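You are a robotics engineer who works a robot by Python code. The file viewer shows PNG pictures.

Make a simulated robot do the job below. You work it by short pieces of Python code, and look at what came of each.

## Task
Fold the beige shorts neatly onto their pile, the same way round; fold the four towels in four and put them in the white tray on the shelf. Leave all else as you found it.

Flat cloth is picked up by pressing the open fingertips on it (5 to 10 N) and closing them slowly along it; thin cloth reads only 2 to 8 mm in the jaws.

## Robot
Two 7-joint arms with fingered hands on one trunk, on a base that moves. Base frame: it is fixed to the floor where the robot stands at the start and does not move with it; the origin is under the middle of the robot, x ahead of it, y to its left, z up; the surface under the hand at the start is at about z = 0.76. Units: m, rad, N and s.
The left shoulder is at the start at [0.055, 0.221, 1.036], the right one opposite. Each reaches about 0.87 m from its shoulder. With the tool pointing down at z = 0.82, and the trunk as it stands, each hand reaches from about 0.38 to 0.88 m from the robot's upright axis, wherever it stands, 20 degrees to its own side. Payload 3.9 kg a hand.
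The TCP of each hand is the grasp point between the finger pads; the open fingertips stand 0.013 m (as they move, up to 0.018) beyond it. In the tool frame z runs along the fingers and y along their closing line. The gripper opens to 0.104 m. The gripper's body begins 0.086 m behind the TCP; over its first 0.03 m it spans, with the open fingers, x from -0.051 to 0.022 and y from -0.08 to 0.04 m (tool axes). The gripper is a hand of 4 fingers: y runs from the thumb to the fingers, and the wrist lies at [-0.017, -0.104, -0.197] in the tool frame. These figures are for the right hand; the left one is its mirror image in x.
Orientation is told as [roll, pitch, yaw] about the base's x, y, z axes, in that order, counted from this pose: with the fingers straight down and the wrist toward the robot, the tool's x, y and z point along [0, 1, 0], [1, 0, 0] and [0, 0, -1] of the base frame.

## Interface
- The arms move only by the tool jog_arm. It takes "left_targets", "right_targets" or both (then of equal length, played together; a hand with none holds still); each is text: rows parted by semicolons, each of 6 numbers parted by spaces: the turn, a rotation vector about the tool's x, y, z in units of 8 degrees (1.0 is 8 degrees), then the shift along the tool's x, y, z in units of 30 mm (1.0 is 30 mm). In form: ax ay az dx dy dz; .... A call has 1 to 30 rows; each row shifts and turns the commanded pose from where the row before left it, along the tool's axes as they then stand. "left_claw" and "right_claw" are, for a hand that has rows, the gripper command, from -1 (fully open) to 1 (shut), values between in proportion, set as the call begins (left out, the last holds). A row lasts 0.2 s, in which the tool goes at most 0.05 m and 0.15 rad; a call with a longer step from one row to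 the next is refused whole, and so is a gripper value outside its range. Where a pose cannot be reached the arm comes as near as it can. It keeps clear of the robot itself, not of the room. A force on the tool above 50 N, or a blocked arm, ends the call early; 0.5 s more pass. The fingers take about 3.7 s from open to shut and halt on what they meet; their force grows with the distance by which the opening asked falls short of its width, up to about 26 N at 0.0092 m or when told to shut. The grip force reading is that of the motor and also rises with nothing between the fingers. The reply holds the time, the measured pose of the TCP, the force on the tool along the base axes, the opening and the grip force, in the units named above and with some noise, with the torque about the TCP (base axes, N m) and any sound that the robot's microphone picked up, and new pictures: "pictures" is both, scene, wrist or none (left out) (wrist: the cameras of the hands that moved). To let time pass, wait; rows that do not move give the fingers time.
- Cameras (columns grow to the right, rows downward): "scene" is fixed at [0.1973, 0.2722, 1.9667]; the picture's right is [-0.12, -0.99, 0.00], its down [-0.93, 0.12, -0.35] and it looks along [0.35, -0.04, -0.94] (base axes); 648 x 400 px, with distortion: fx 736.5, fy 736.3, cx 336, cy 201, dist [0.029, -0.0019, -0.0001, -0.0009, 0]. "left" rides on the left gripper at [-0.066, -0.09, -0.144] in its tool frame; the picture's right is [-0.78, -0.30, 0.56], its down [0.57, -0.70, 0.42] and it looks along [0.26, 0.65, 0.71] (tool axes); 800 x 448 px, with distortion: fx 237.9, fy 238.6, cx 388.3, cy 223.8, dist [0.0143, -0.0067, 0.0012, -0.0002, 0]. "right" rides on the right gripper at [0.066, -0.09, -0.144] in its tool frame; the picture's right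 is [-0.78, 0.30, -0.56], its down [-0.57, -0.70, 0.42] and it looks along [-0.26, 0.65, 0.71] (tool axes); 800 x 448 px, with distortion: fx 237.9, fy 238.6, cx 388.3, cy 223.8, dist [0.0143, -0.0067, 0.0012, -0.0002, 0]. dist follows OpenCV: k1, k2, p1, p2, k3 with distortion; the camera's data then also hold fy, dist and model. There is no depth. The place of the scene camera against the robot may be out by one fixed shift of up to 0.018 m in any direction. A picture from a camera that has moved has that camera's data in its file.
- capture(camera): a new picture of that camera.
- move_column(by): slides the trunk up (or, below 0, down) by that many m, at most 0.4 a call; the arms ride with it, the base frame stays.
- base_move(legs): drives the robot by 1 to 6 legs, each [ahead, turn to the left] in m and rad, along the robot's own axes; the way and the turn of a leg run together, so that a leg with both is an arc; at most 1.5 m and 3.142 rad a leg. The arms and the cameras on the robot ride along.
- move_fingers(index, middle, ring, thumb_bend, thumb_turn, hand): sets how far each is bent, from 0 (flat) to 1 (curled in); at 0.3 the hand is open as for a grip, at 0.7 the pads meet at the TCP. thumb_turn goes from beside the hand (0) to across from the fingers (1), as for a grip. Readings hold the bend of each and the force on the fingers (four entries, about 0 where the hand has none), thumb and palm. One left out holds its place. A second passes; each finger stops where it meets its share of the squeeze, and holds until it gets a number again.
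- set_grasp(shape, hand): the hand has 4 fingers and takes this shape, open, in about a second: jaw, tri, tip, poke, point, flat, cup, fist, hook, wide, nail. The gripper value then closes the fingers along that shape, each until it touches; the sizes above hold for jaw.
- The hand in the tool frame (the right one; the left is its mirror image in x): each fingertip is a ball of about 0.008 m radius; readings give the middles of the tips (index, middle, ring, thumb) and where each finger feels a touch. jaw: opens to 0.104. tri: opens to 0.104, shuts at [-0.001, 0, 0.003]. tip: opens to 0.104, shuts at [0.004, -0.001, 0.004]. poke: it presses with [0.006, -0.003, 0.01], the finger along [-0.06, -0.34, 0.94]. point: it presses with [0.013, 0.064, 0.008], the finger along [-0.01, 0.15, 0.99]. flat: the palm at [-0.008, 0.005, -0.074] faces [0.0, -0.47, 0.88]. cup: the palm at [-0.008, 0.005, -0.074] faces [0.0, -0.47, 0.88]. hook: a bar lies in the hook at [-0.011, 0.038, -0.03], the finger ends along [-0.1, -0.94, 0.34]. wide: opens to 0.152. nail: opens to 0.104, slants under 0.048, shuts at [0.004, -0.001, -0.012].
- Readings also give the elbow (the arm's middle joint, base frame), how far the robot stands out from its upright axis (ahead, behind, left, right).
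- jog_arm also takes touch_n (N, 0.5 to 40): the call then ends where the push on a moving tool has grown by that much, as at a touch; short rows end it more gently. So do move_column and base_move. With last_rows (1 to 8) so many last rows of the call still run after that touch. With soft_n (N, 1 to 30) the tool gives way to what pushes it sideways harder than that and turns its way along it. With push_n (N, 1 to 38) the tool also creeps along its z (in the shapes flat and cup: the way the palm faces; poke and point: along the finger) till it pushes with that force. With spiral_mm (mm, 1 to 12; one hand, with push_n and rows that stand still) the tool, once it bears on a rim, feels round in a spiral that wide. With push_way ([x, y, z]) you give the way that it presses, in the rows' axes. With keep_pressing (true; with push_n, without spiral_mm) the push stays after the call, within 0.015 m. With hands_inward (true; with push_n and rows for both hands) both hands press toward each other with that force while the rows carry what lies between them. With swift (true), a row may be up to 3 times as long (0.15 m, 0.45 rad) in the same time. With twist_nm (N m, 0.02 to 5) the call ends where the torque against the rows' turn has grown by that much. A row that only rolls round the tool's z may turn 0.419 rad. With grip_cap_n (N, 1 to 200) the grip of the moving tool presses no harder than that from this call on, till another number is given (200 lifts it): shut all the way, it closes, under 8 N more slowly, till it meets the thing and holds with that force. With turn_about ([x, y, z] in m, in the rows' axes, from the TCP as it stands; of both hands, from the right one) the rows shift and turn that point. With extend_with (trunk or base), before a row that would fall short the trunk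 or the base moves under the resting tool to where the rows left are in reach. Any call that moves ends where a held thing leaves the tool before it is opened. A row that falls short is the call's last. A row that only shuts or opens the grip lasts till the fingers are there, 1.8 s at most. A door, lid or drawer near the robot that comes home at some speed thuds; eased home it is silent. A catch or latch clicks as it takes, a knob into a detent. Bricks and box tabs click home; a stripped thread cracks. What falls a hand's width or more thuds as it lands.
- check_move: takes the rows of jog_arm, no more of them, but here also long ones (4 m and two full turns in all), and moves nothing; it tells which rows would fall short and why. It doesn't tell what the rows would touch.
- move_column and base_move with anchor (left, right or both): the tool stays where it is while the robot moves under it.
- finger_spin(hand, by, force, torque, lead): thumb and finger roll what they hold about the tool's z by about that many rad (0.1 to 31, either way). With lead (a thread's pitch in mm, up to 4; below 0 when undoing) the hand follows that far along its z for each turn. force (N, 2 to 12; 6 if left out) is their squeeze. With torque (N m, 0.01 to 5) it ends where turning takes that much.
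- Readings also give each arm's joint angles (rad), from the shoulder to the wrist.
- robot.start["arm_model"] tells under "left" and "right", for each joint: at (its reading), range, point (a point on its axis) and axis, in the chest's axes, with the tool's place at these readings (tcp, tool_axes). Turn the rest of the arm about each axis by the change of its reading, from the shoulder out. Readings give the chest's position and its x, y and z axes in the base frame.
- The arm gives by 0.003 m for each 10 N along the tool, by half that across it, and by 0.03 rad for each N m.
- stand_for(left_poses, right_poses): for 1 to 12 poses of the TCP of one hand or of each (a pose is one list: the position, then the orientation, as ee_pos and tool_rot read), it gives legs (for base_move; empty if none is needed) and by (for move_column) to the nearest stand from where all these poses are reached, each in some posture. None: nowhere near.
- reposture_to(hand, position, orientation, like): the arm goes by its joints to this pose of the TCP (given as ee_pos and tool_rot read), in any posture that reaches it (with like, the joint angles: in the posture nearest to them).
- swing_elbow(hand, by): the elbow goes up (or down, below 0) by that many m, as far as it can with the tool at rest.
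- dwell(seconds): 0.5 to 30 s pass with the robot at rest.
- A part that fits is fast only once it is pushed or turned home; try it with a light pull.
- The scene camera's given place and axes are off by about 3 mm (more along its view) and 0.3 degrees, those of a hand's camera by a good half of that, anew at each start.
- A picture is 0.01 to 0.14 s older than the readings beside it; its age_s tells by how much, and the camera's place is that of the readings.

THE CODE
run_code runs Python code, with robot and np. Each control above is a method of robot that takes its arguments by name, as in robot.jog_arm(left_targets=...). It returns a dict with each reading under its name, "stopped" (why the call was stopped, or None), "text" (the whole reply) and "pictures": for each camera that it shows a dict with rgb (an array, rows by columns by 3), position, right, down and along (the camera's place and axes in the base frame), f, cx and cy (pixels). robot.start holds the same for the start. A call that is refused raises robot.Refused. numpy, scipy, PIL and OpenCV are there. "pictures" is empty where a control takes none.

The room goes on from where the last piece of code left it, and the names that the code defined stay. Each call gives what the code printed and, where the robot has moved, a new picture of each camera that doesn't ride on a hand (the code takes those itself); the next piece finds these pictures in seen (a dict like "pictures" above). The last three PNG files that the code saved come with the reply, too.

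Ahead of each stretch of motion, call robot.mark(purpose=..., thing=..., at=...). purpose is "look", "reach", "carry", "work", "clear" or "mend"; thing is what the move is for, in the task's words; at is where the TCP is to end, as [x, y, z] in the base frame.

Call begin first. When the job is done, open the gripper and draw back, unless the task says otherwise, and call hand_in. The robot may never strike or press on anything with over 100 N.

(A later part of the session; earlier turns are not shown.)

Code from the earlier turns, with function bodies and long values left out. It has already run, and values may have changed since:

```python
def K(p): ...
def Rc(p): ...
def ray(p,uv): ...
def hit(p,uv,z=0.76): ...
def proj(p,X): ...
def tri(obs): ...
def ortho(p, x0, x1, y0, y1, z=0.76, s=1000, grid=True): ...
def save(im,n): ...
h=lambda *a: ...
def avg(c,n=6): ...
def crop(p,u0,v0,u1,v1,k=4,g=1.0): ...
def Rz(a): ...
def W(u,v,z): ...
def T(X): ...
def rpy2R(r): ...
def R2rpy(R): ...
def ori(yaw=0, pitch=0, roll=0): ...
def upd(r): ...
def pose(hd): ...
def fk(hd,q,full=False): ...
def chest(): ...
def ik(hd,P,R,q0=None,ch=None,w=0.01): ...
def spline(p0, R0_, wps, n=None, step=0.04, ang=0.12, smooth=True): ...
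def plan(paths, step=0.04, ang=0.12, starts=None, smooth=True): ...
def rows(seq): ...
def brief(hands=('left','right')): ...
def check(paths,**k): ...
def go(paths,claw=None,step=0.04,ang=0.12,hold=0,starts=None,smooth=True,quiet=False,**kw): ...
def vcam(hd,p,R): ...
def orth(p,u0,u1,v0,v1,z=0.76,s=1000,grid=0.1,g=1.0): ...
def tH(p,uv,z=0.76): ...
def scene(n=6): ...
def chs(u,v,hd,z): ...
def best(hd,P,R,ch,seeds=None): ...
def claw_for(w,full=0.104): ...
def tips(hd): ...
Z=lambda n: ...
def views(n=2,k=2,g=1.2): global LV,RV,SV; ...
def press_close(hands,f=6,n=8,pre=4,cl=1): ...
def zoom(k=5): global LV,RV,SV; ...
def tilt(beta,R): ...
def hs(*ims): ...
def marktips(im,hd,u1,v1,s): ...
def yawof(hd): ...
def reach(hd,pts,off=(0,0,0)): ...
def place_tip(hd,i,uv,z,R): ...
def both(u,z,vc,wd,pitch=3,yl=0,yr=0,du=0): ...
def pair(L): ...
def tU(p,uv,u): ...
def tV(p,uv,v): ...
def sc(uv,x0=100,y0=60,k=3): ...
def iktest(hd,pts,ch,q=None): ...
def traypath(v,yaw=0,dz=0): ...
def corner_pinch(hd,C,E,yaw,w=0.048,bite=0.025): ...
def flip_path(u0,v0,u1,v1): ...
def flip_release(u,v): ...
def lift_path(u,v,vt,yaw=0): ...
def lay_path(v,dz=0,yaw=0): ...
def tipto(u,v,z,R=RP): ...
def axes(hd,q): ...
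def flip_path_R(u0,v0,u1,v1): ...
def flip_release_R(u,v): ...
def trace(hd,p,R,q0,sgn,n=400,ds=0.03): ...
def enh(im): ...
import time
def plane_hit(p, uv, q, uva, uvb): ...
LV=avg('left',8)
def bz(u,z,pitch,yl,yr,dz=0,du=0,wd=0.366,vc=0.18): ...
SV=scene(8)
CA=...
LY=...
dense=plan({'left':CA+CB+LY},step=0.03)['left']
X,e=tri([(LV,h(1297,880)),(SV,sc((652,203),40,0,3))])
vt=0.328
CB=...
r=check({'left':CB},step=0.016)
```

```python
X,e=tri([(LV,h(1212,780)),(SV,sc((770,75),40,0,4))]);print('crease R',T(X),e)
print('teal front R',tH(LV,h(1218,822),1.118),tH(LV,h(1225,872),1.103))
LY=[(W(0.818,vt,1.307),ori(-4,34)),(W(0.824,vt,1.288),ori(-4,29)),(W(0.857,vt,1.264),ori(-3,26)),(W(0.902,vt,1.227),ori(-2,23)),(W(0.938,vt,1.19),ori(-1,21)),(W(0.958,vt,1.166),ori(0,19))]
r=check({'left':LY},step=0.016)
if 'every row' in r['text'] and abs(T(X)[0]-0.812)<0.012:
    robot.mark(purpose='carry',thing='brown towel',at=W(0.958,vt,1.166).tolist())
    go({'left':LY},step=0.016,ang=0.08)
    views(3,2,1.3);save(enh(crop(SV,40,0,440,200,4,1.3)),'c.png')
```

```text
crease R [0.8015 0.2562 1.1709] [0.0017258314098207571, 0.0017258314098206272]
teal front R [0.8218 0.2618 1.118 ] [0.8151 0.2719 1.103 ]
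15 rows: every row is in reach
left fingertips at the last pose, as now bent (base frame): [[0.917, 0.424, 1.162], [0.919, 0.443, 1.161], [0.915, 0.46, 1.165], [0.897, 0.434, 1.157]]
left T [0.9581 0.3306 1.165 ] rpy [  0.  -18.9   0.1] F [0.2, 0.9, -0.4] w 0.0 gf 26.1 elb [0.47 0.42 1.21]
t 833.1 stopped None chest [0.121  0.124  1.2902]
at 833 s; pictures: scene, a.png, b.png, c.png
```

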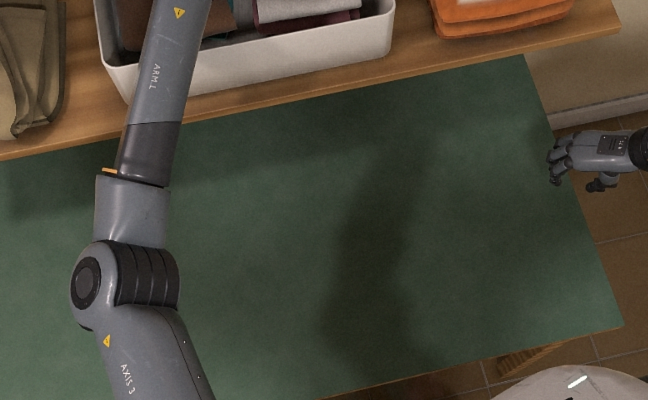

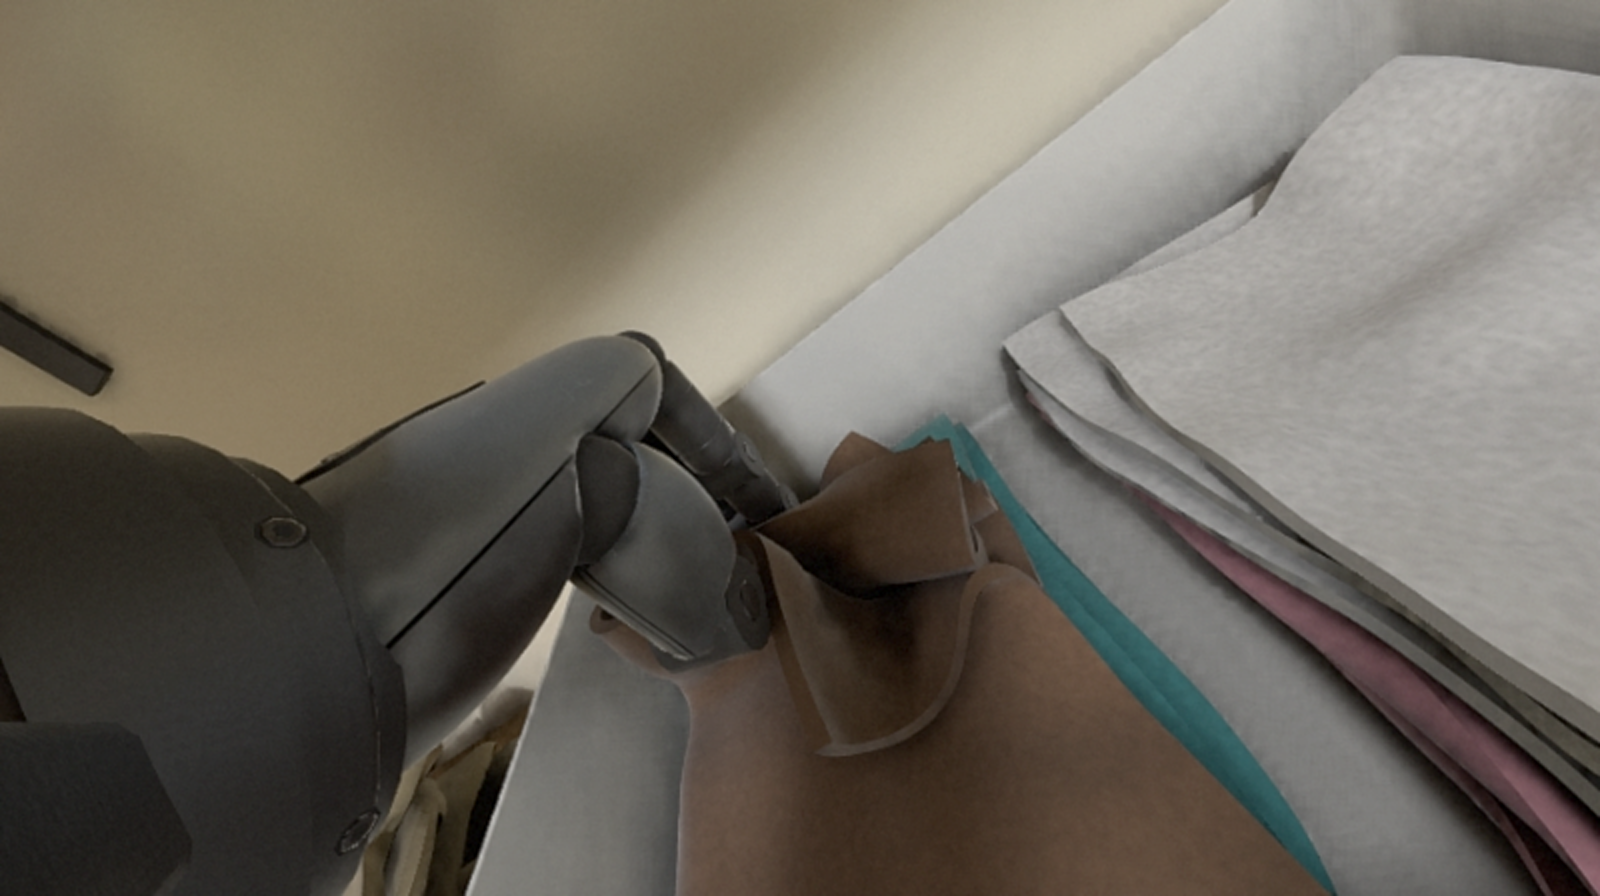

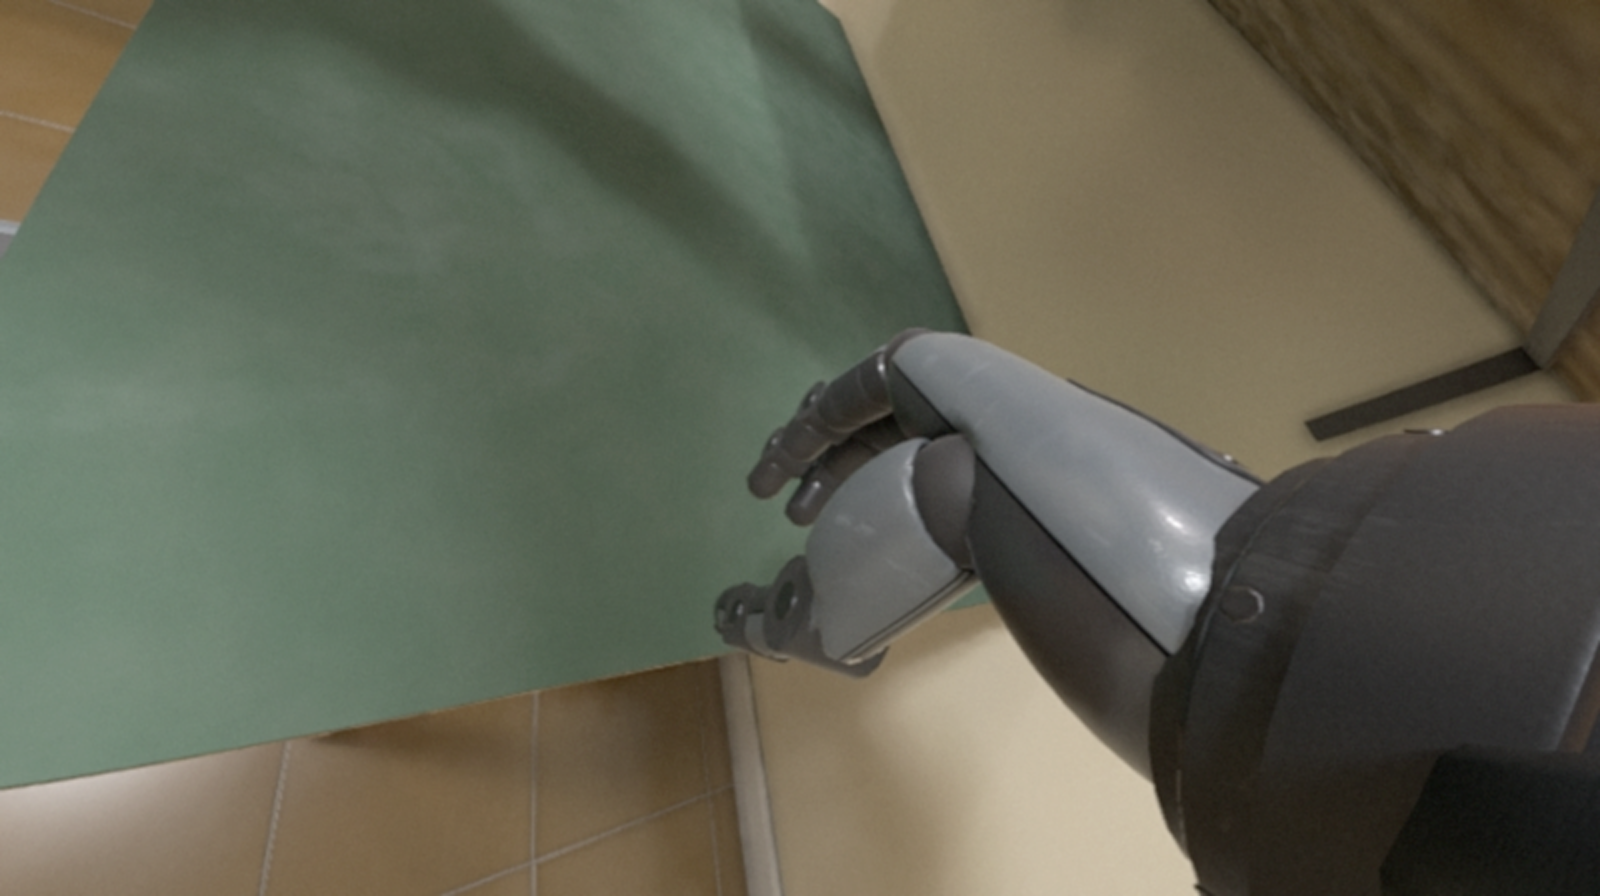

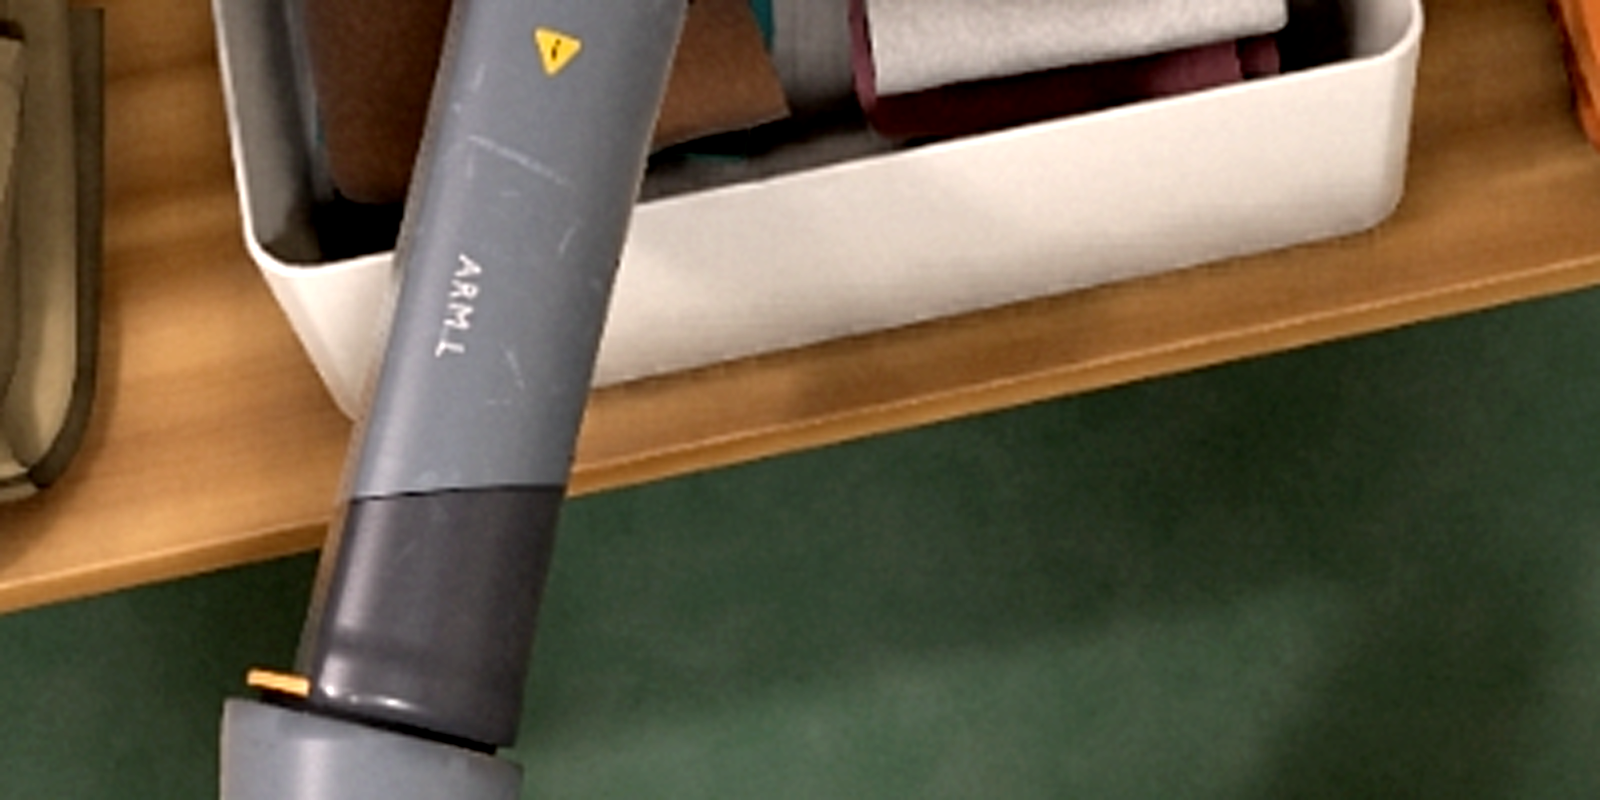

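```python
vt=0.329
robot.mark(purpose='clear',thing='brown towel',at=W(0.87,vt,1.27).tolist())
go({'left':[(W(0.960,vt,1.156),ori(0,14))]},step=0.008,quiet=True)
go({'left':[(W(0.969,vt,1.156),ori(0,13))]},step=0.0015,claw={'left':claw_for(0.04)})
LV=avg('left',3);save(crop(LV,200,100,700,448,3,1.4),'b.png')
go({'left':[(W(0.970,vt,1.162),ori(0,15))]},step=0.003,claw={'left':claw_for(0.054)})
LV=avg('left',3);save(crop(LV,200,100,700,448,3,1.4),'a.png')
```

```text
left T [0.9684 0.329  1.1559] rpy [  0.3 -13.   -0. ] F [-0.2, 0.9, -0.4] w 0.0368 gf 3.4 elb [0.49 0.39 1.24]
t 835.6 stopped None chest [0.1211 0.1237 1.2901]
left T [0.9697 0.329  1.1619] rpy [ -0.1 -14.8   0.1] F [0.4, 1.0, -0.5] w 0.0534 gf 0.0 elb [0.48 0.4  1.24]
t 837.2 stopped None chest [0.1212 0.1238 1.2901]
at 837 s; pictures: scene, b.png, a.png
```

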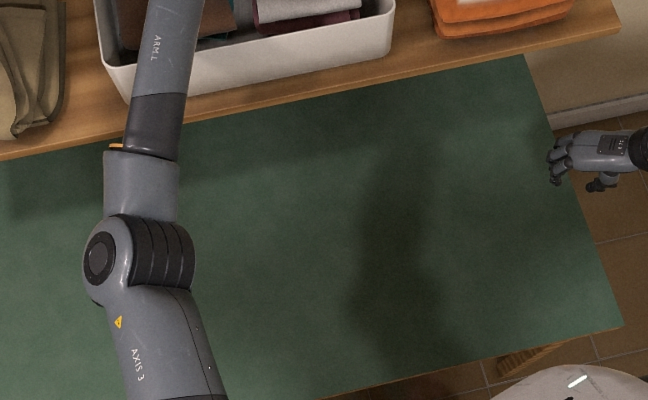

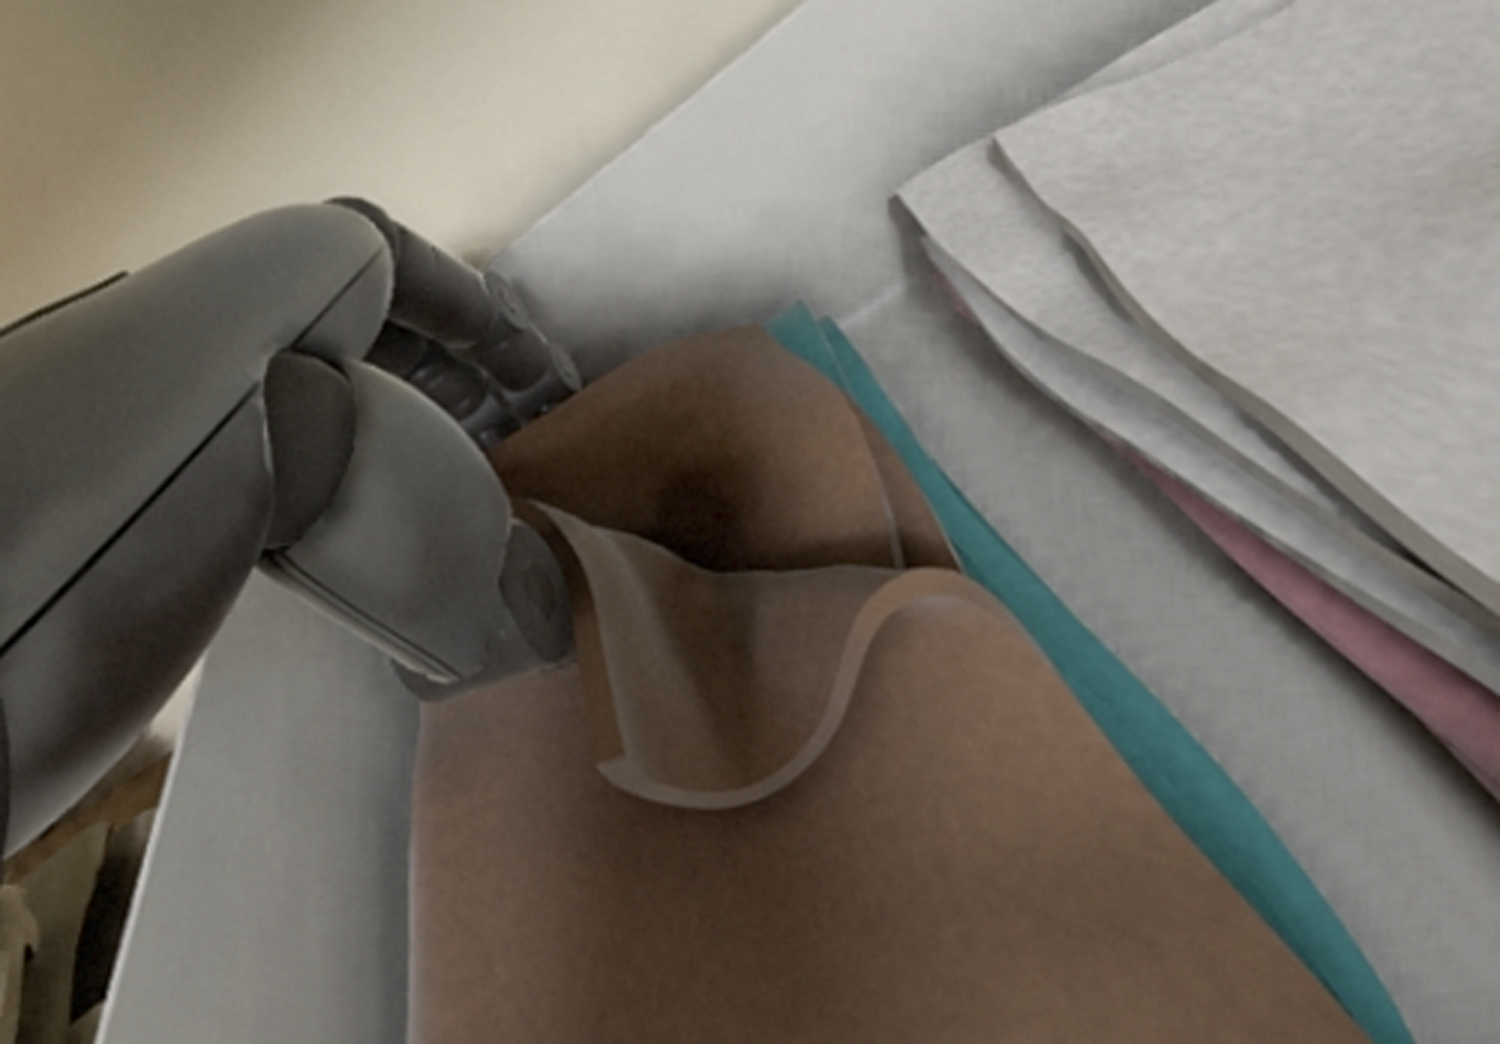

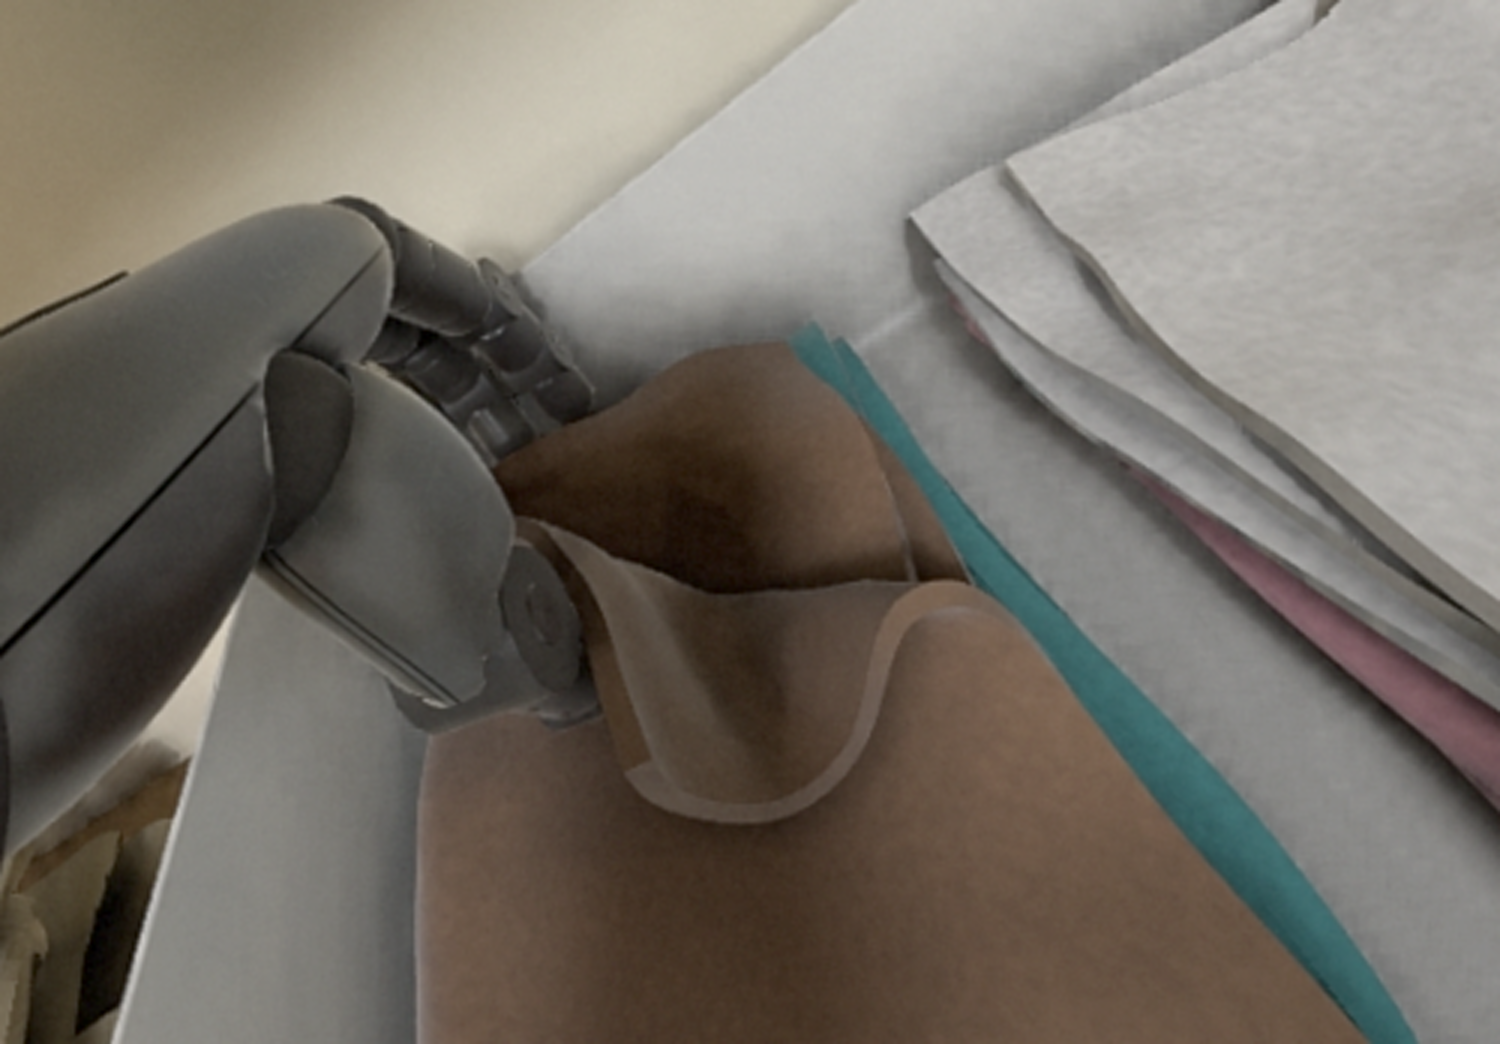

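```python
LV=avg('left',6);o=np.array(LV['position']);print(T(o));print(tips('left').round(3).tolist())
for nm,uv in [('tip',(632,772)),('bottomcurve',(760,818)),('side',(880,680)),('hingeR',(950,590)),('hingeMid',(720,595)),('topedge',(535,522)),('corner2',(790,345)),('edge',(1200,870))]:
    d=ray(LV,sc(uv,200,100,3))[0]
    print(nm,[T(o+d*s).round(3).tolist() for s in (0.12,0.14,0.16,0.18,0.2)])
save(enh(crop(LV,330,190,560,400,6,1.5)),'a.png')
```

```text
[0.8457 0.2634 1.2776]
[[1.004, 0.32, 1.168], [1.004, 0.34, 1.167], [1.003, 0.362, 1.172], [0.936, 0.328, 1.15]]
tip [[0.896, 0.317, 1.183], [0.904, 0.326, 1.167], [0.913, 0.335, 1.151], [0.921, 0.344, 1.135], [0.929, 0.352, 1.119]]
bottomcurve [[0.887, 0.304, 1.173], [0.894, 0.311, 1.155], [0.901, 0.318, 1.138], [0.908, 0.324, 1.12], [0.915, 0.331, 1.103]]
side [[0.897, 0.281, 1.171], [0.906, 0.284, 1.153], [0.915, 0.286, 1.135], [0.923, 0.289, 1.117], [0.932, 0.292, 1.099]]
hingeR [[0.903, 0.266, 1.172], [0.913, 0.266, 1.155], [0.922, 0.266, 1.137], [0.932, 0.267, 1.12], [0.941, 0.267, 1.102]]
hingeMid [[0.913, 0.294, 1.183], [0.925, 0.299, 1.168], [0.936, 0.305, 1.152], [0.947, 0.31, 1.136], [0.958, 0.315, 1.121]]
topedge [[0.928, 0.312, 1.205], [0.941, 0.321, 1.193], [0.955, 0.329, 1.181], [0.968, 0.337, 1.168], [0.982, 0.345, 1.156]]
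corner2 [[0.936, 0.263, 1.198], [0.951, 0.263, 1.185], [0.966, 0.263, 1.172], [0.981, 0.263, 1.159], [0.996, 0.263, 1.145]]
edge [[0.869, 0.261, 1.16], [0.873, 0.261, 1.14], [0.877, 0.261, 1.121], [0.881, 0.26, 1.101], [0.885, 0.26, 1.081]]
at 837 s; pictures: a.png
```

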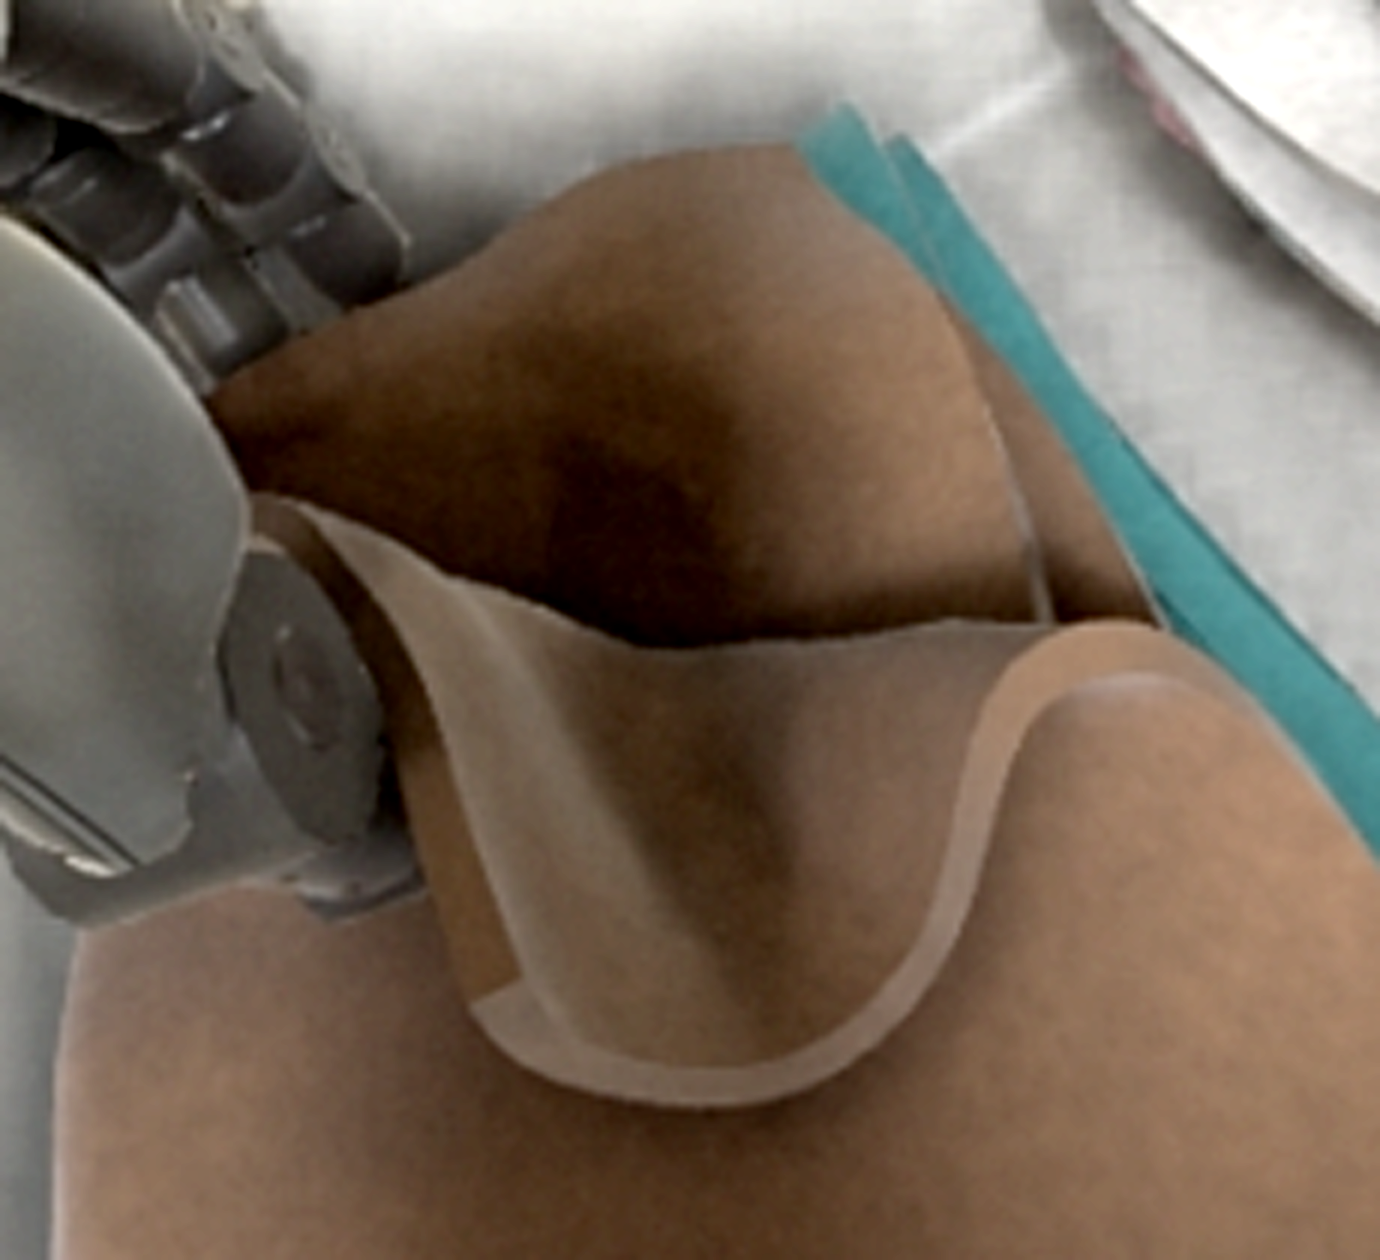

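```python
PL=[(W(0.971,0.320,1.177),ori(0,16)),(W(0.978,0.298,1.186),ori(0,17)),(W(0.984,0.270,1.188),ori(0,18))]
r=check({'left':PL},step=0.008)
if 'every row' in r['text']:
    robot.mark(purpose='mend',thing='brown towel',at=W(0.984,0.27,1.188).tolist())
    go({'left':PL},step=0.008,claw={'left':claw_for(0.03)},touch_n=6)
    print(tips('left').round(3).tolist())
    LV=avg('left',4);save(crop(LV,200,100,700,448,3,1.4),'a.png')
```

```text
9 rows: every row is in reach
left fingertips at the last pose, as now bent (base frame): [[0.985, 0.368, 1.196], [0.982, 0.389, 1.196], [0.979, 0.411, 1.199], [0.916, 0.371, 1.175]]
left T [0.9773 0.3007 1.1852] rpy [ -0.1 -16.9   0.1] F [0.2, 1.2, -0.4] w 0.0258 gf 0.1 elb [0.49 0.38 1.25]
t 839.1 stopped stopped in row 5 (left hand): the held thing left the tool; the commanded pose is now the measured one chest [0.1212 0.1238 1.2902]
[[0.999, 0.292, 1.187], [1.001, 0.312, 1.188], [0.998, 0.332, 1.19], [0.956, 0.301, 1.176]]
at 839 s; pictures: scene, a.png
```

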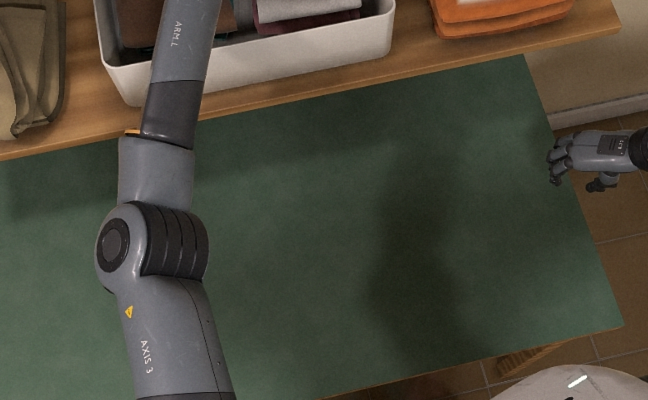

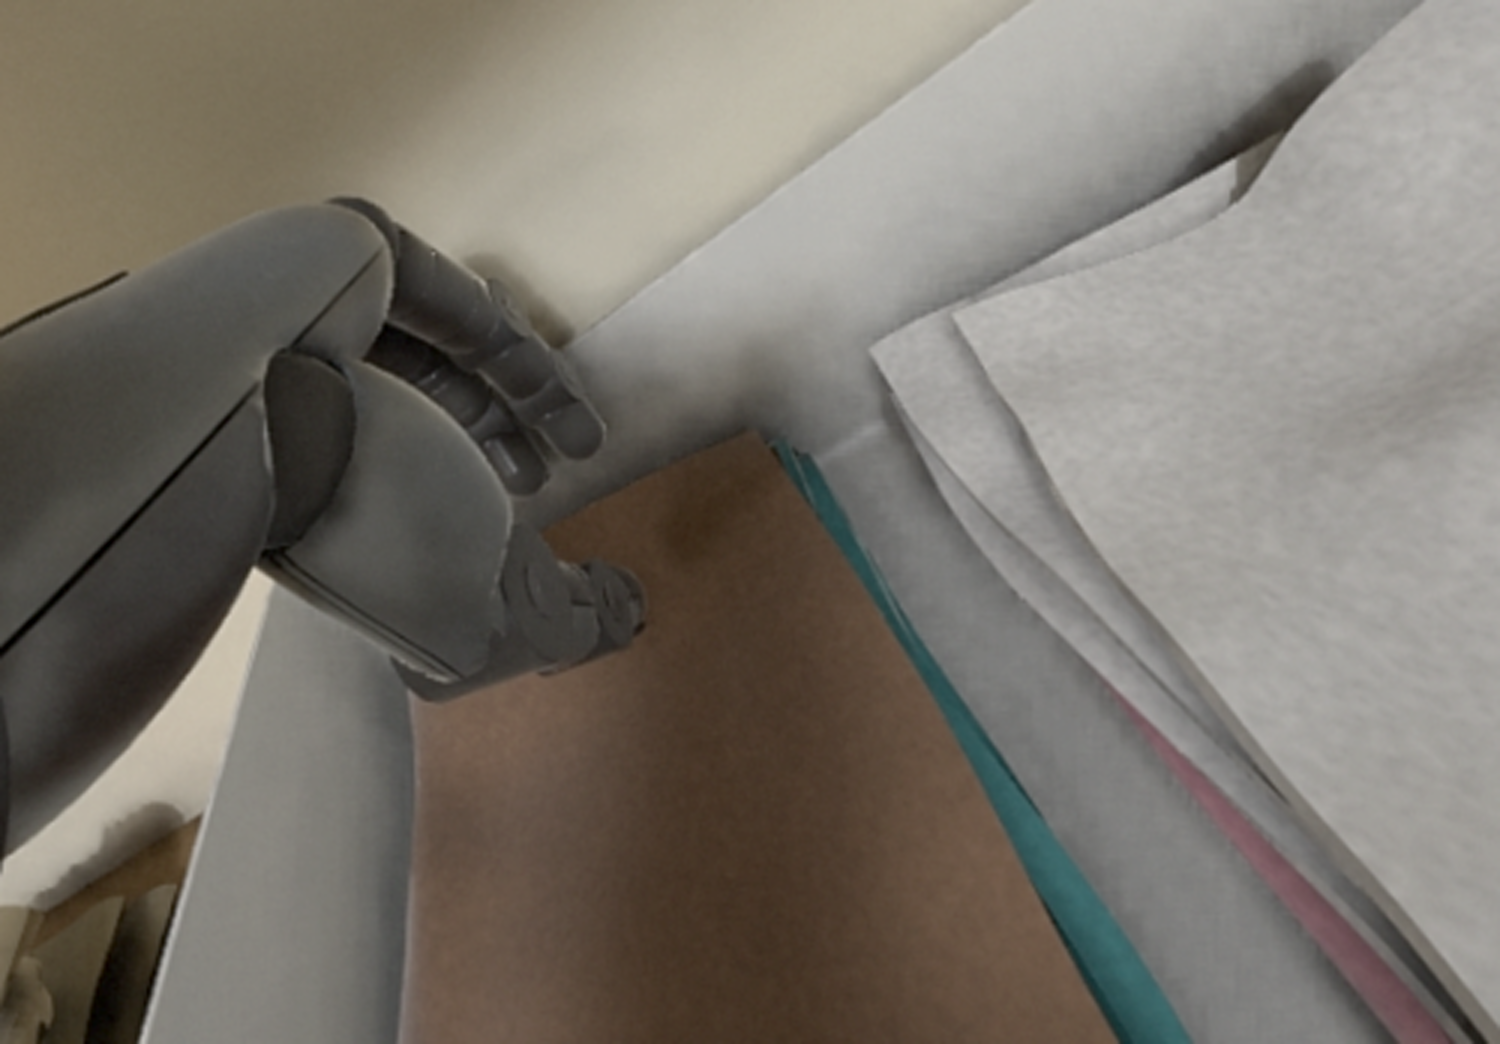

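```python
robot.mark(purpose='clear',thing='brown towel',at=W(0.80,0.32,1.285).tolist())
go({'left':[(W(0.94,0.302,1.235),ori(0,20)),(W(0.87,0.31,1.27),ori(0,21)),(W(0.80,0.32,1.285),ori(0,21))]},step=0.025,claw={'left':claw_for(0.07)})
views(5,2,1.3);save(crop(LV,330,170,760,448,4,1.4),'b.png')
```

```text
left T [0.7996 0.3201 1.2858] rpy [  0.2 -21.1   0.1] F [0.3, 1.0, -0.6] w 0.0722 gf 0.0 elb [0.43 0.48 1.19]
t 842.1 stopped None chest [0.121  0.124  1.2906]
at 842 s; pictures: scene, a.png, b.png
```

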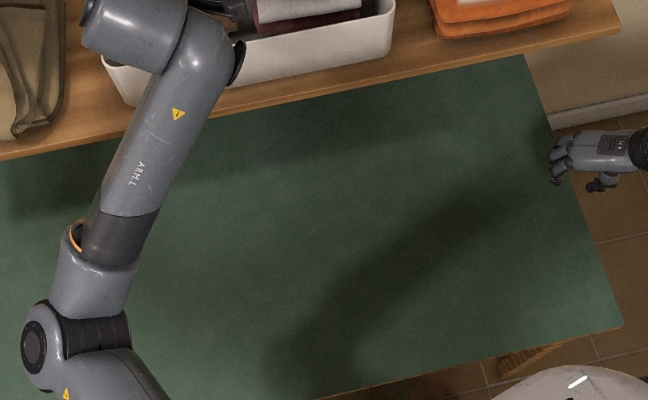

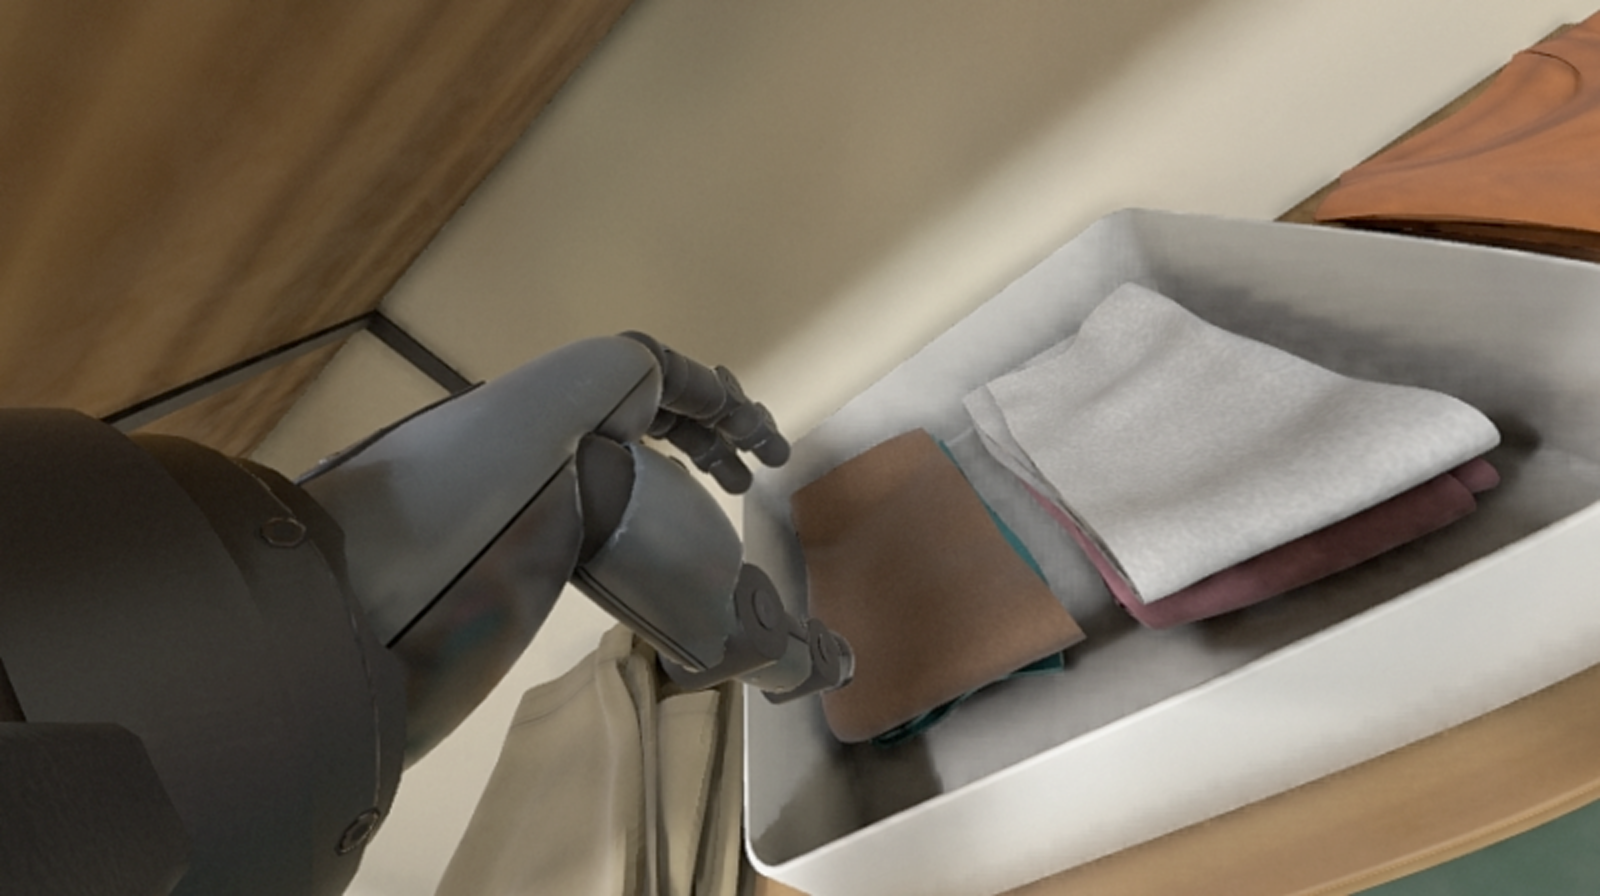

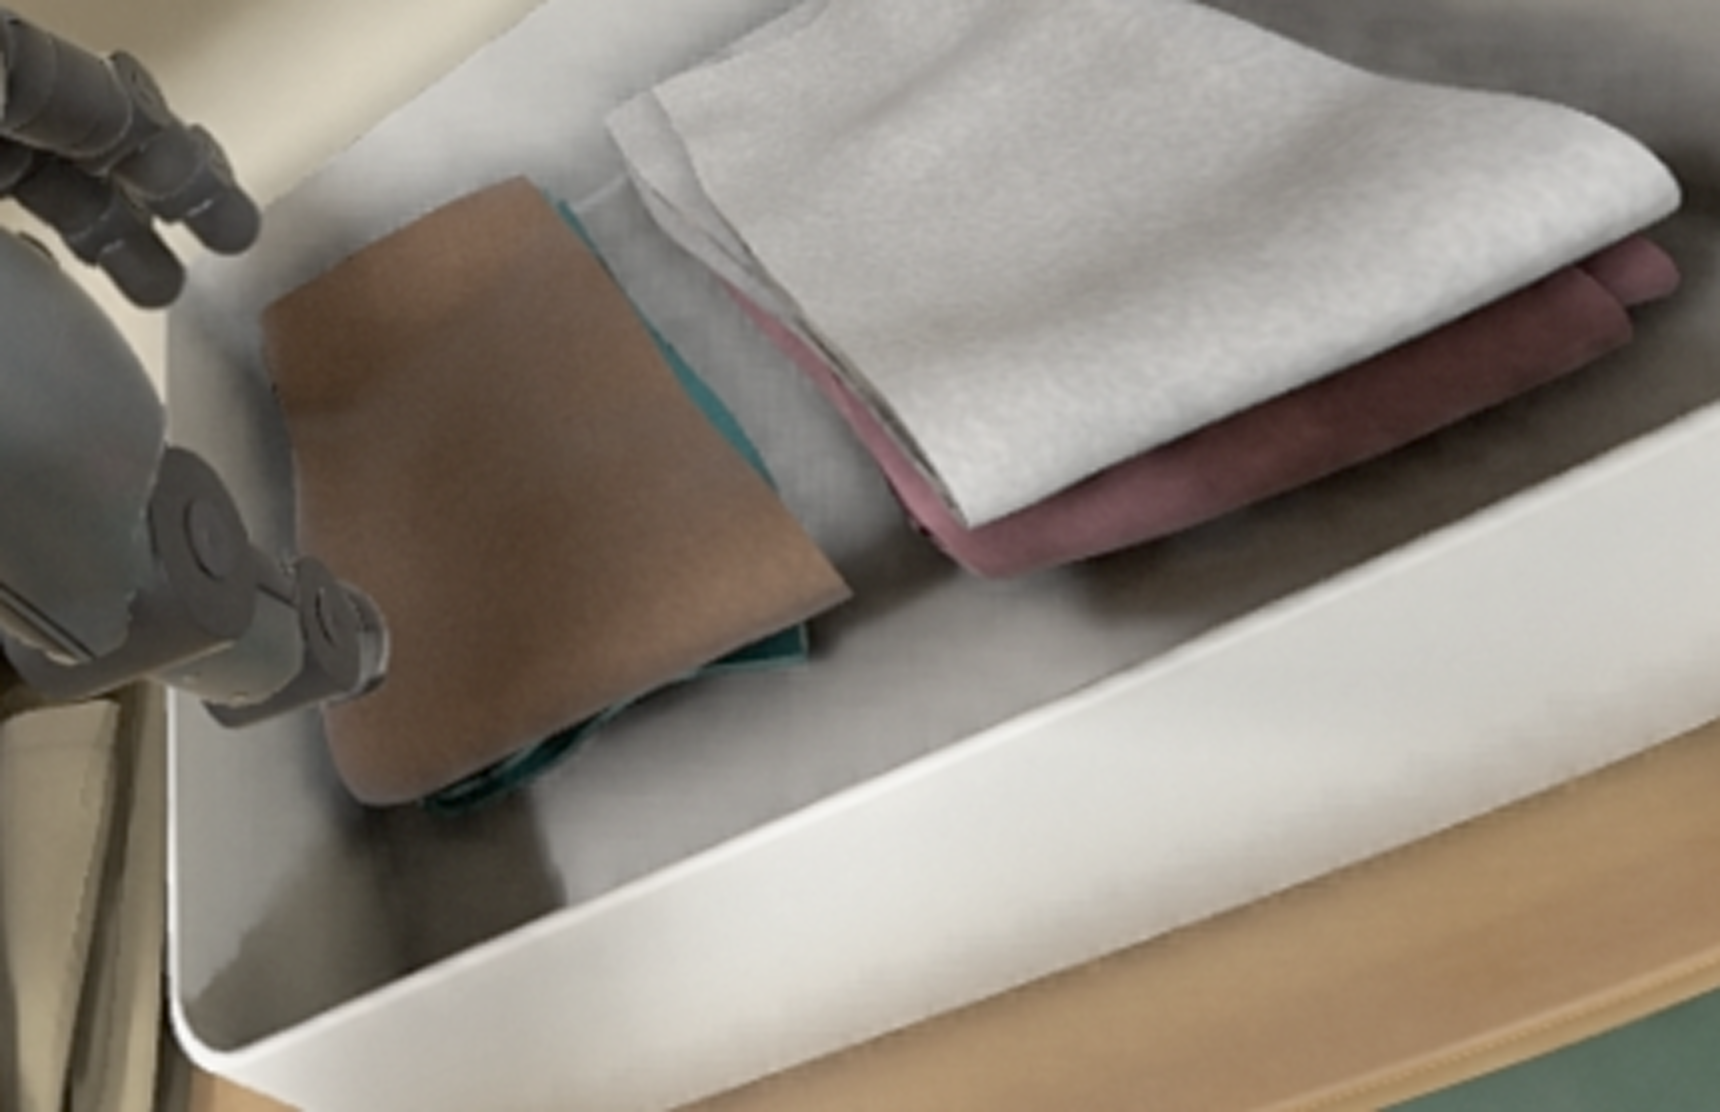

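```python
PL=[(W(0.72,0.38,1.29),ori(0,24)),(W(0.64,0.52,1.285),ori(0,26)),(W(0.61,0.64,1.27),ori(0,26))]
PR=[(W(0.575,-0.23,0.87),ori(50,1)),(W(0.56,-0.23,0.895),ori(44,2)),(W(0.55,-0.23,0.91),ori(40,3))]
r=check({'left':PL,'right':PR},step=0.03)
if 'every row' in r['text']:
    robot.mark(purpose='clear',thing='white tray',at=W(0.61,0.64,1.27).tolist())
    go({'left':PL,'right':PR},step=0.03,claw={'left':-1,'right':-1})
    views(6,2,1.3);SV=scene(8);save(crop(SV,0,0,648,400,2,1.2),'c.png');save(crop(LV,330,150,760,448,4,1.3),'b.png')
```

```text
13 rows: every row is in reach
left fingertips at the last pose, as now bent (base frame): [[0.579, 0.696, 1.284], [0.577, 0.718, 1.284], [0.573, 0.739, 1.286], [0.5, 0.698, 1.247]]
right fingertips at the last pose, as now bent (base frame): [[0.583, -0.144, 0.906], [0.598, -0.158, 0.907], [0.613, -0.172, 0.91], [0.554, -0.188, 0.906]]
left T [0.6104 0.6401 1.2696] rpy [ -0.3 -25.9  -0.1] F [0.2, 1.1, -0.5] w 0.1029 gf 0.1 elb [0.26 0.56 1.11]
right T [ 0.5501 -0.2298  0.9097] rpy [ 0.2 -3.1 40. ] F [0.6, -0.4, 0.3] w 0.1015 gf 0.1 elb [ 0.24 -0.38  1.35]
t 845.3 stopped None chest [0.1211 0.1238 1.2905]
at 845 s; pictures: scene, a.png, c.png, b.png
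```

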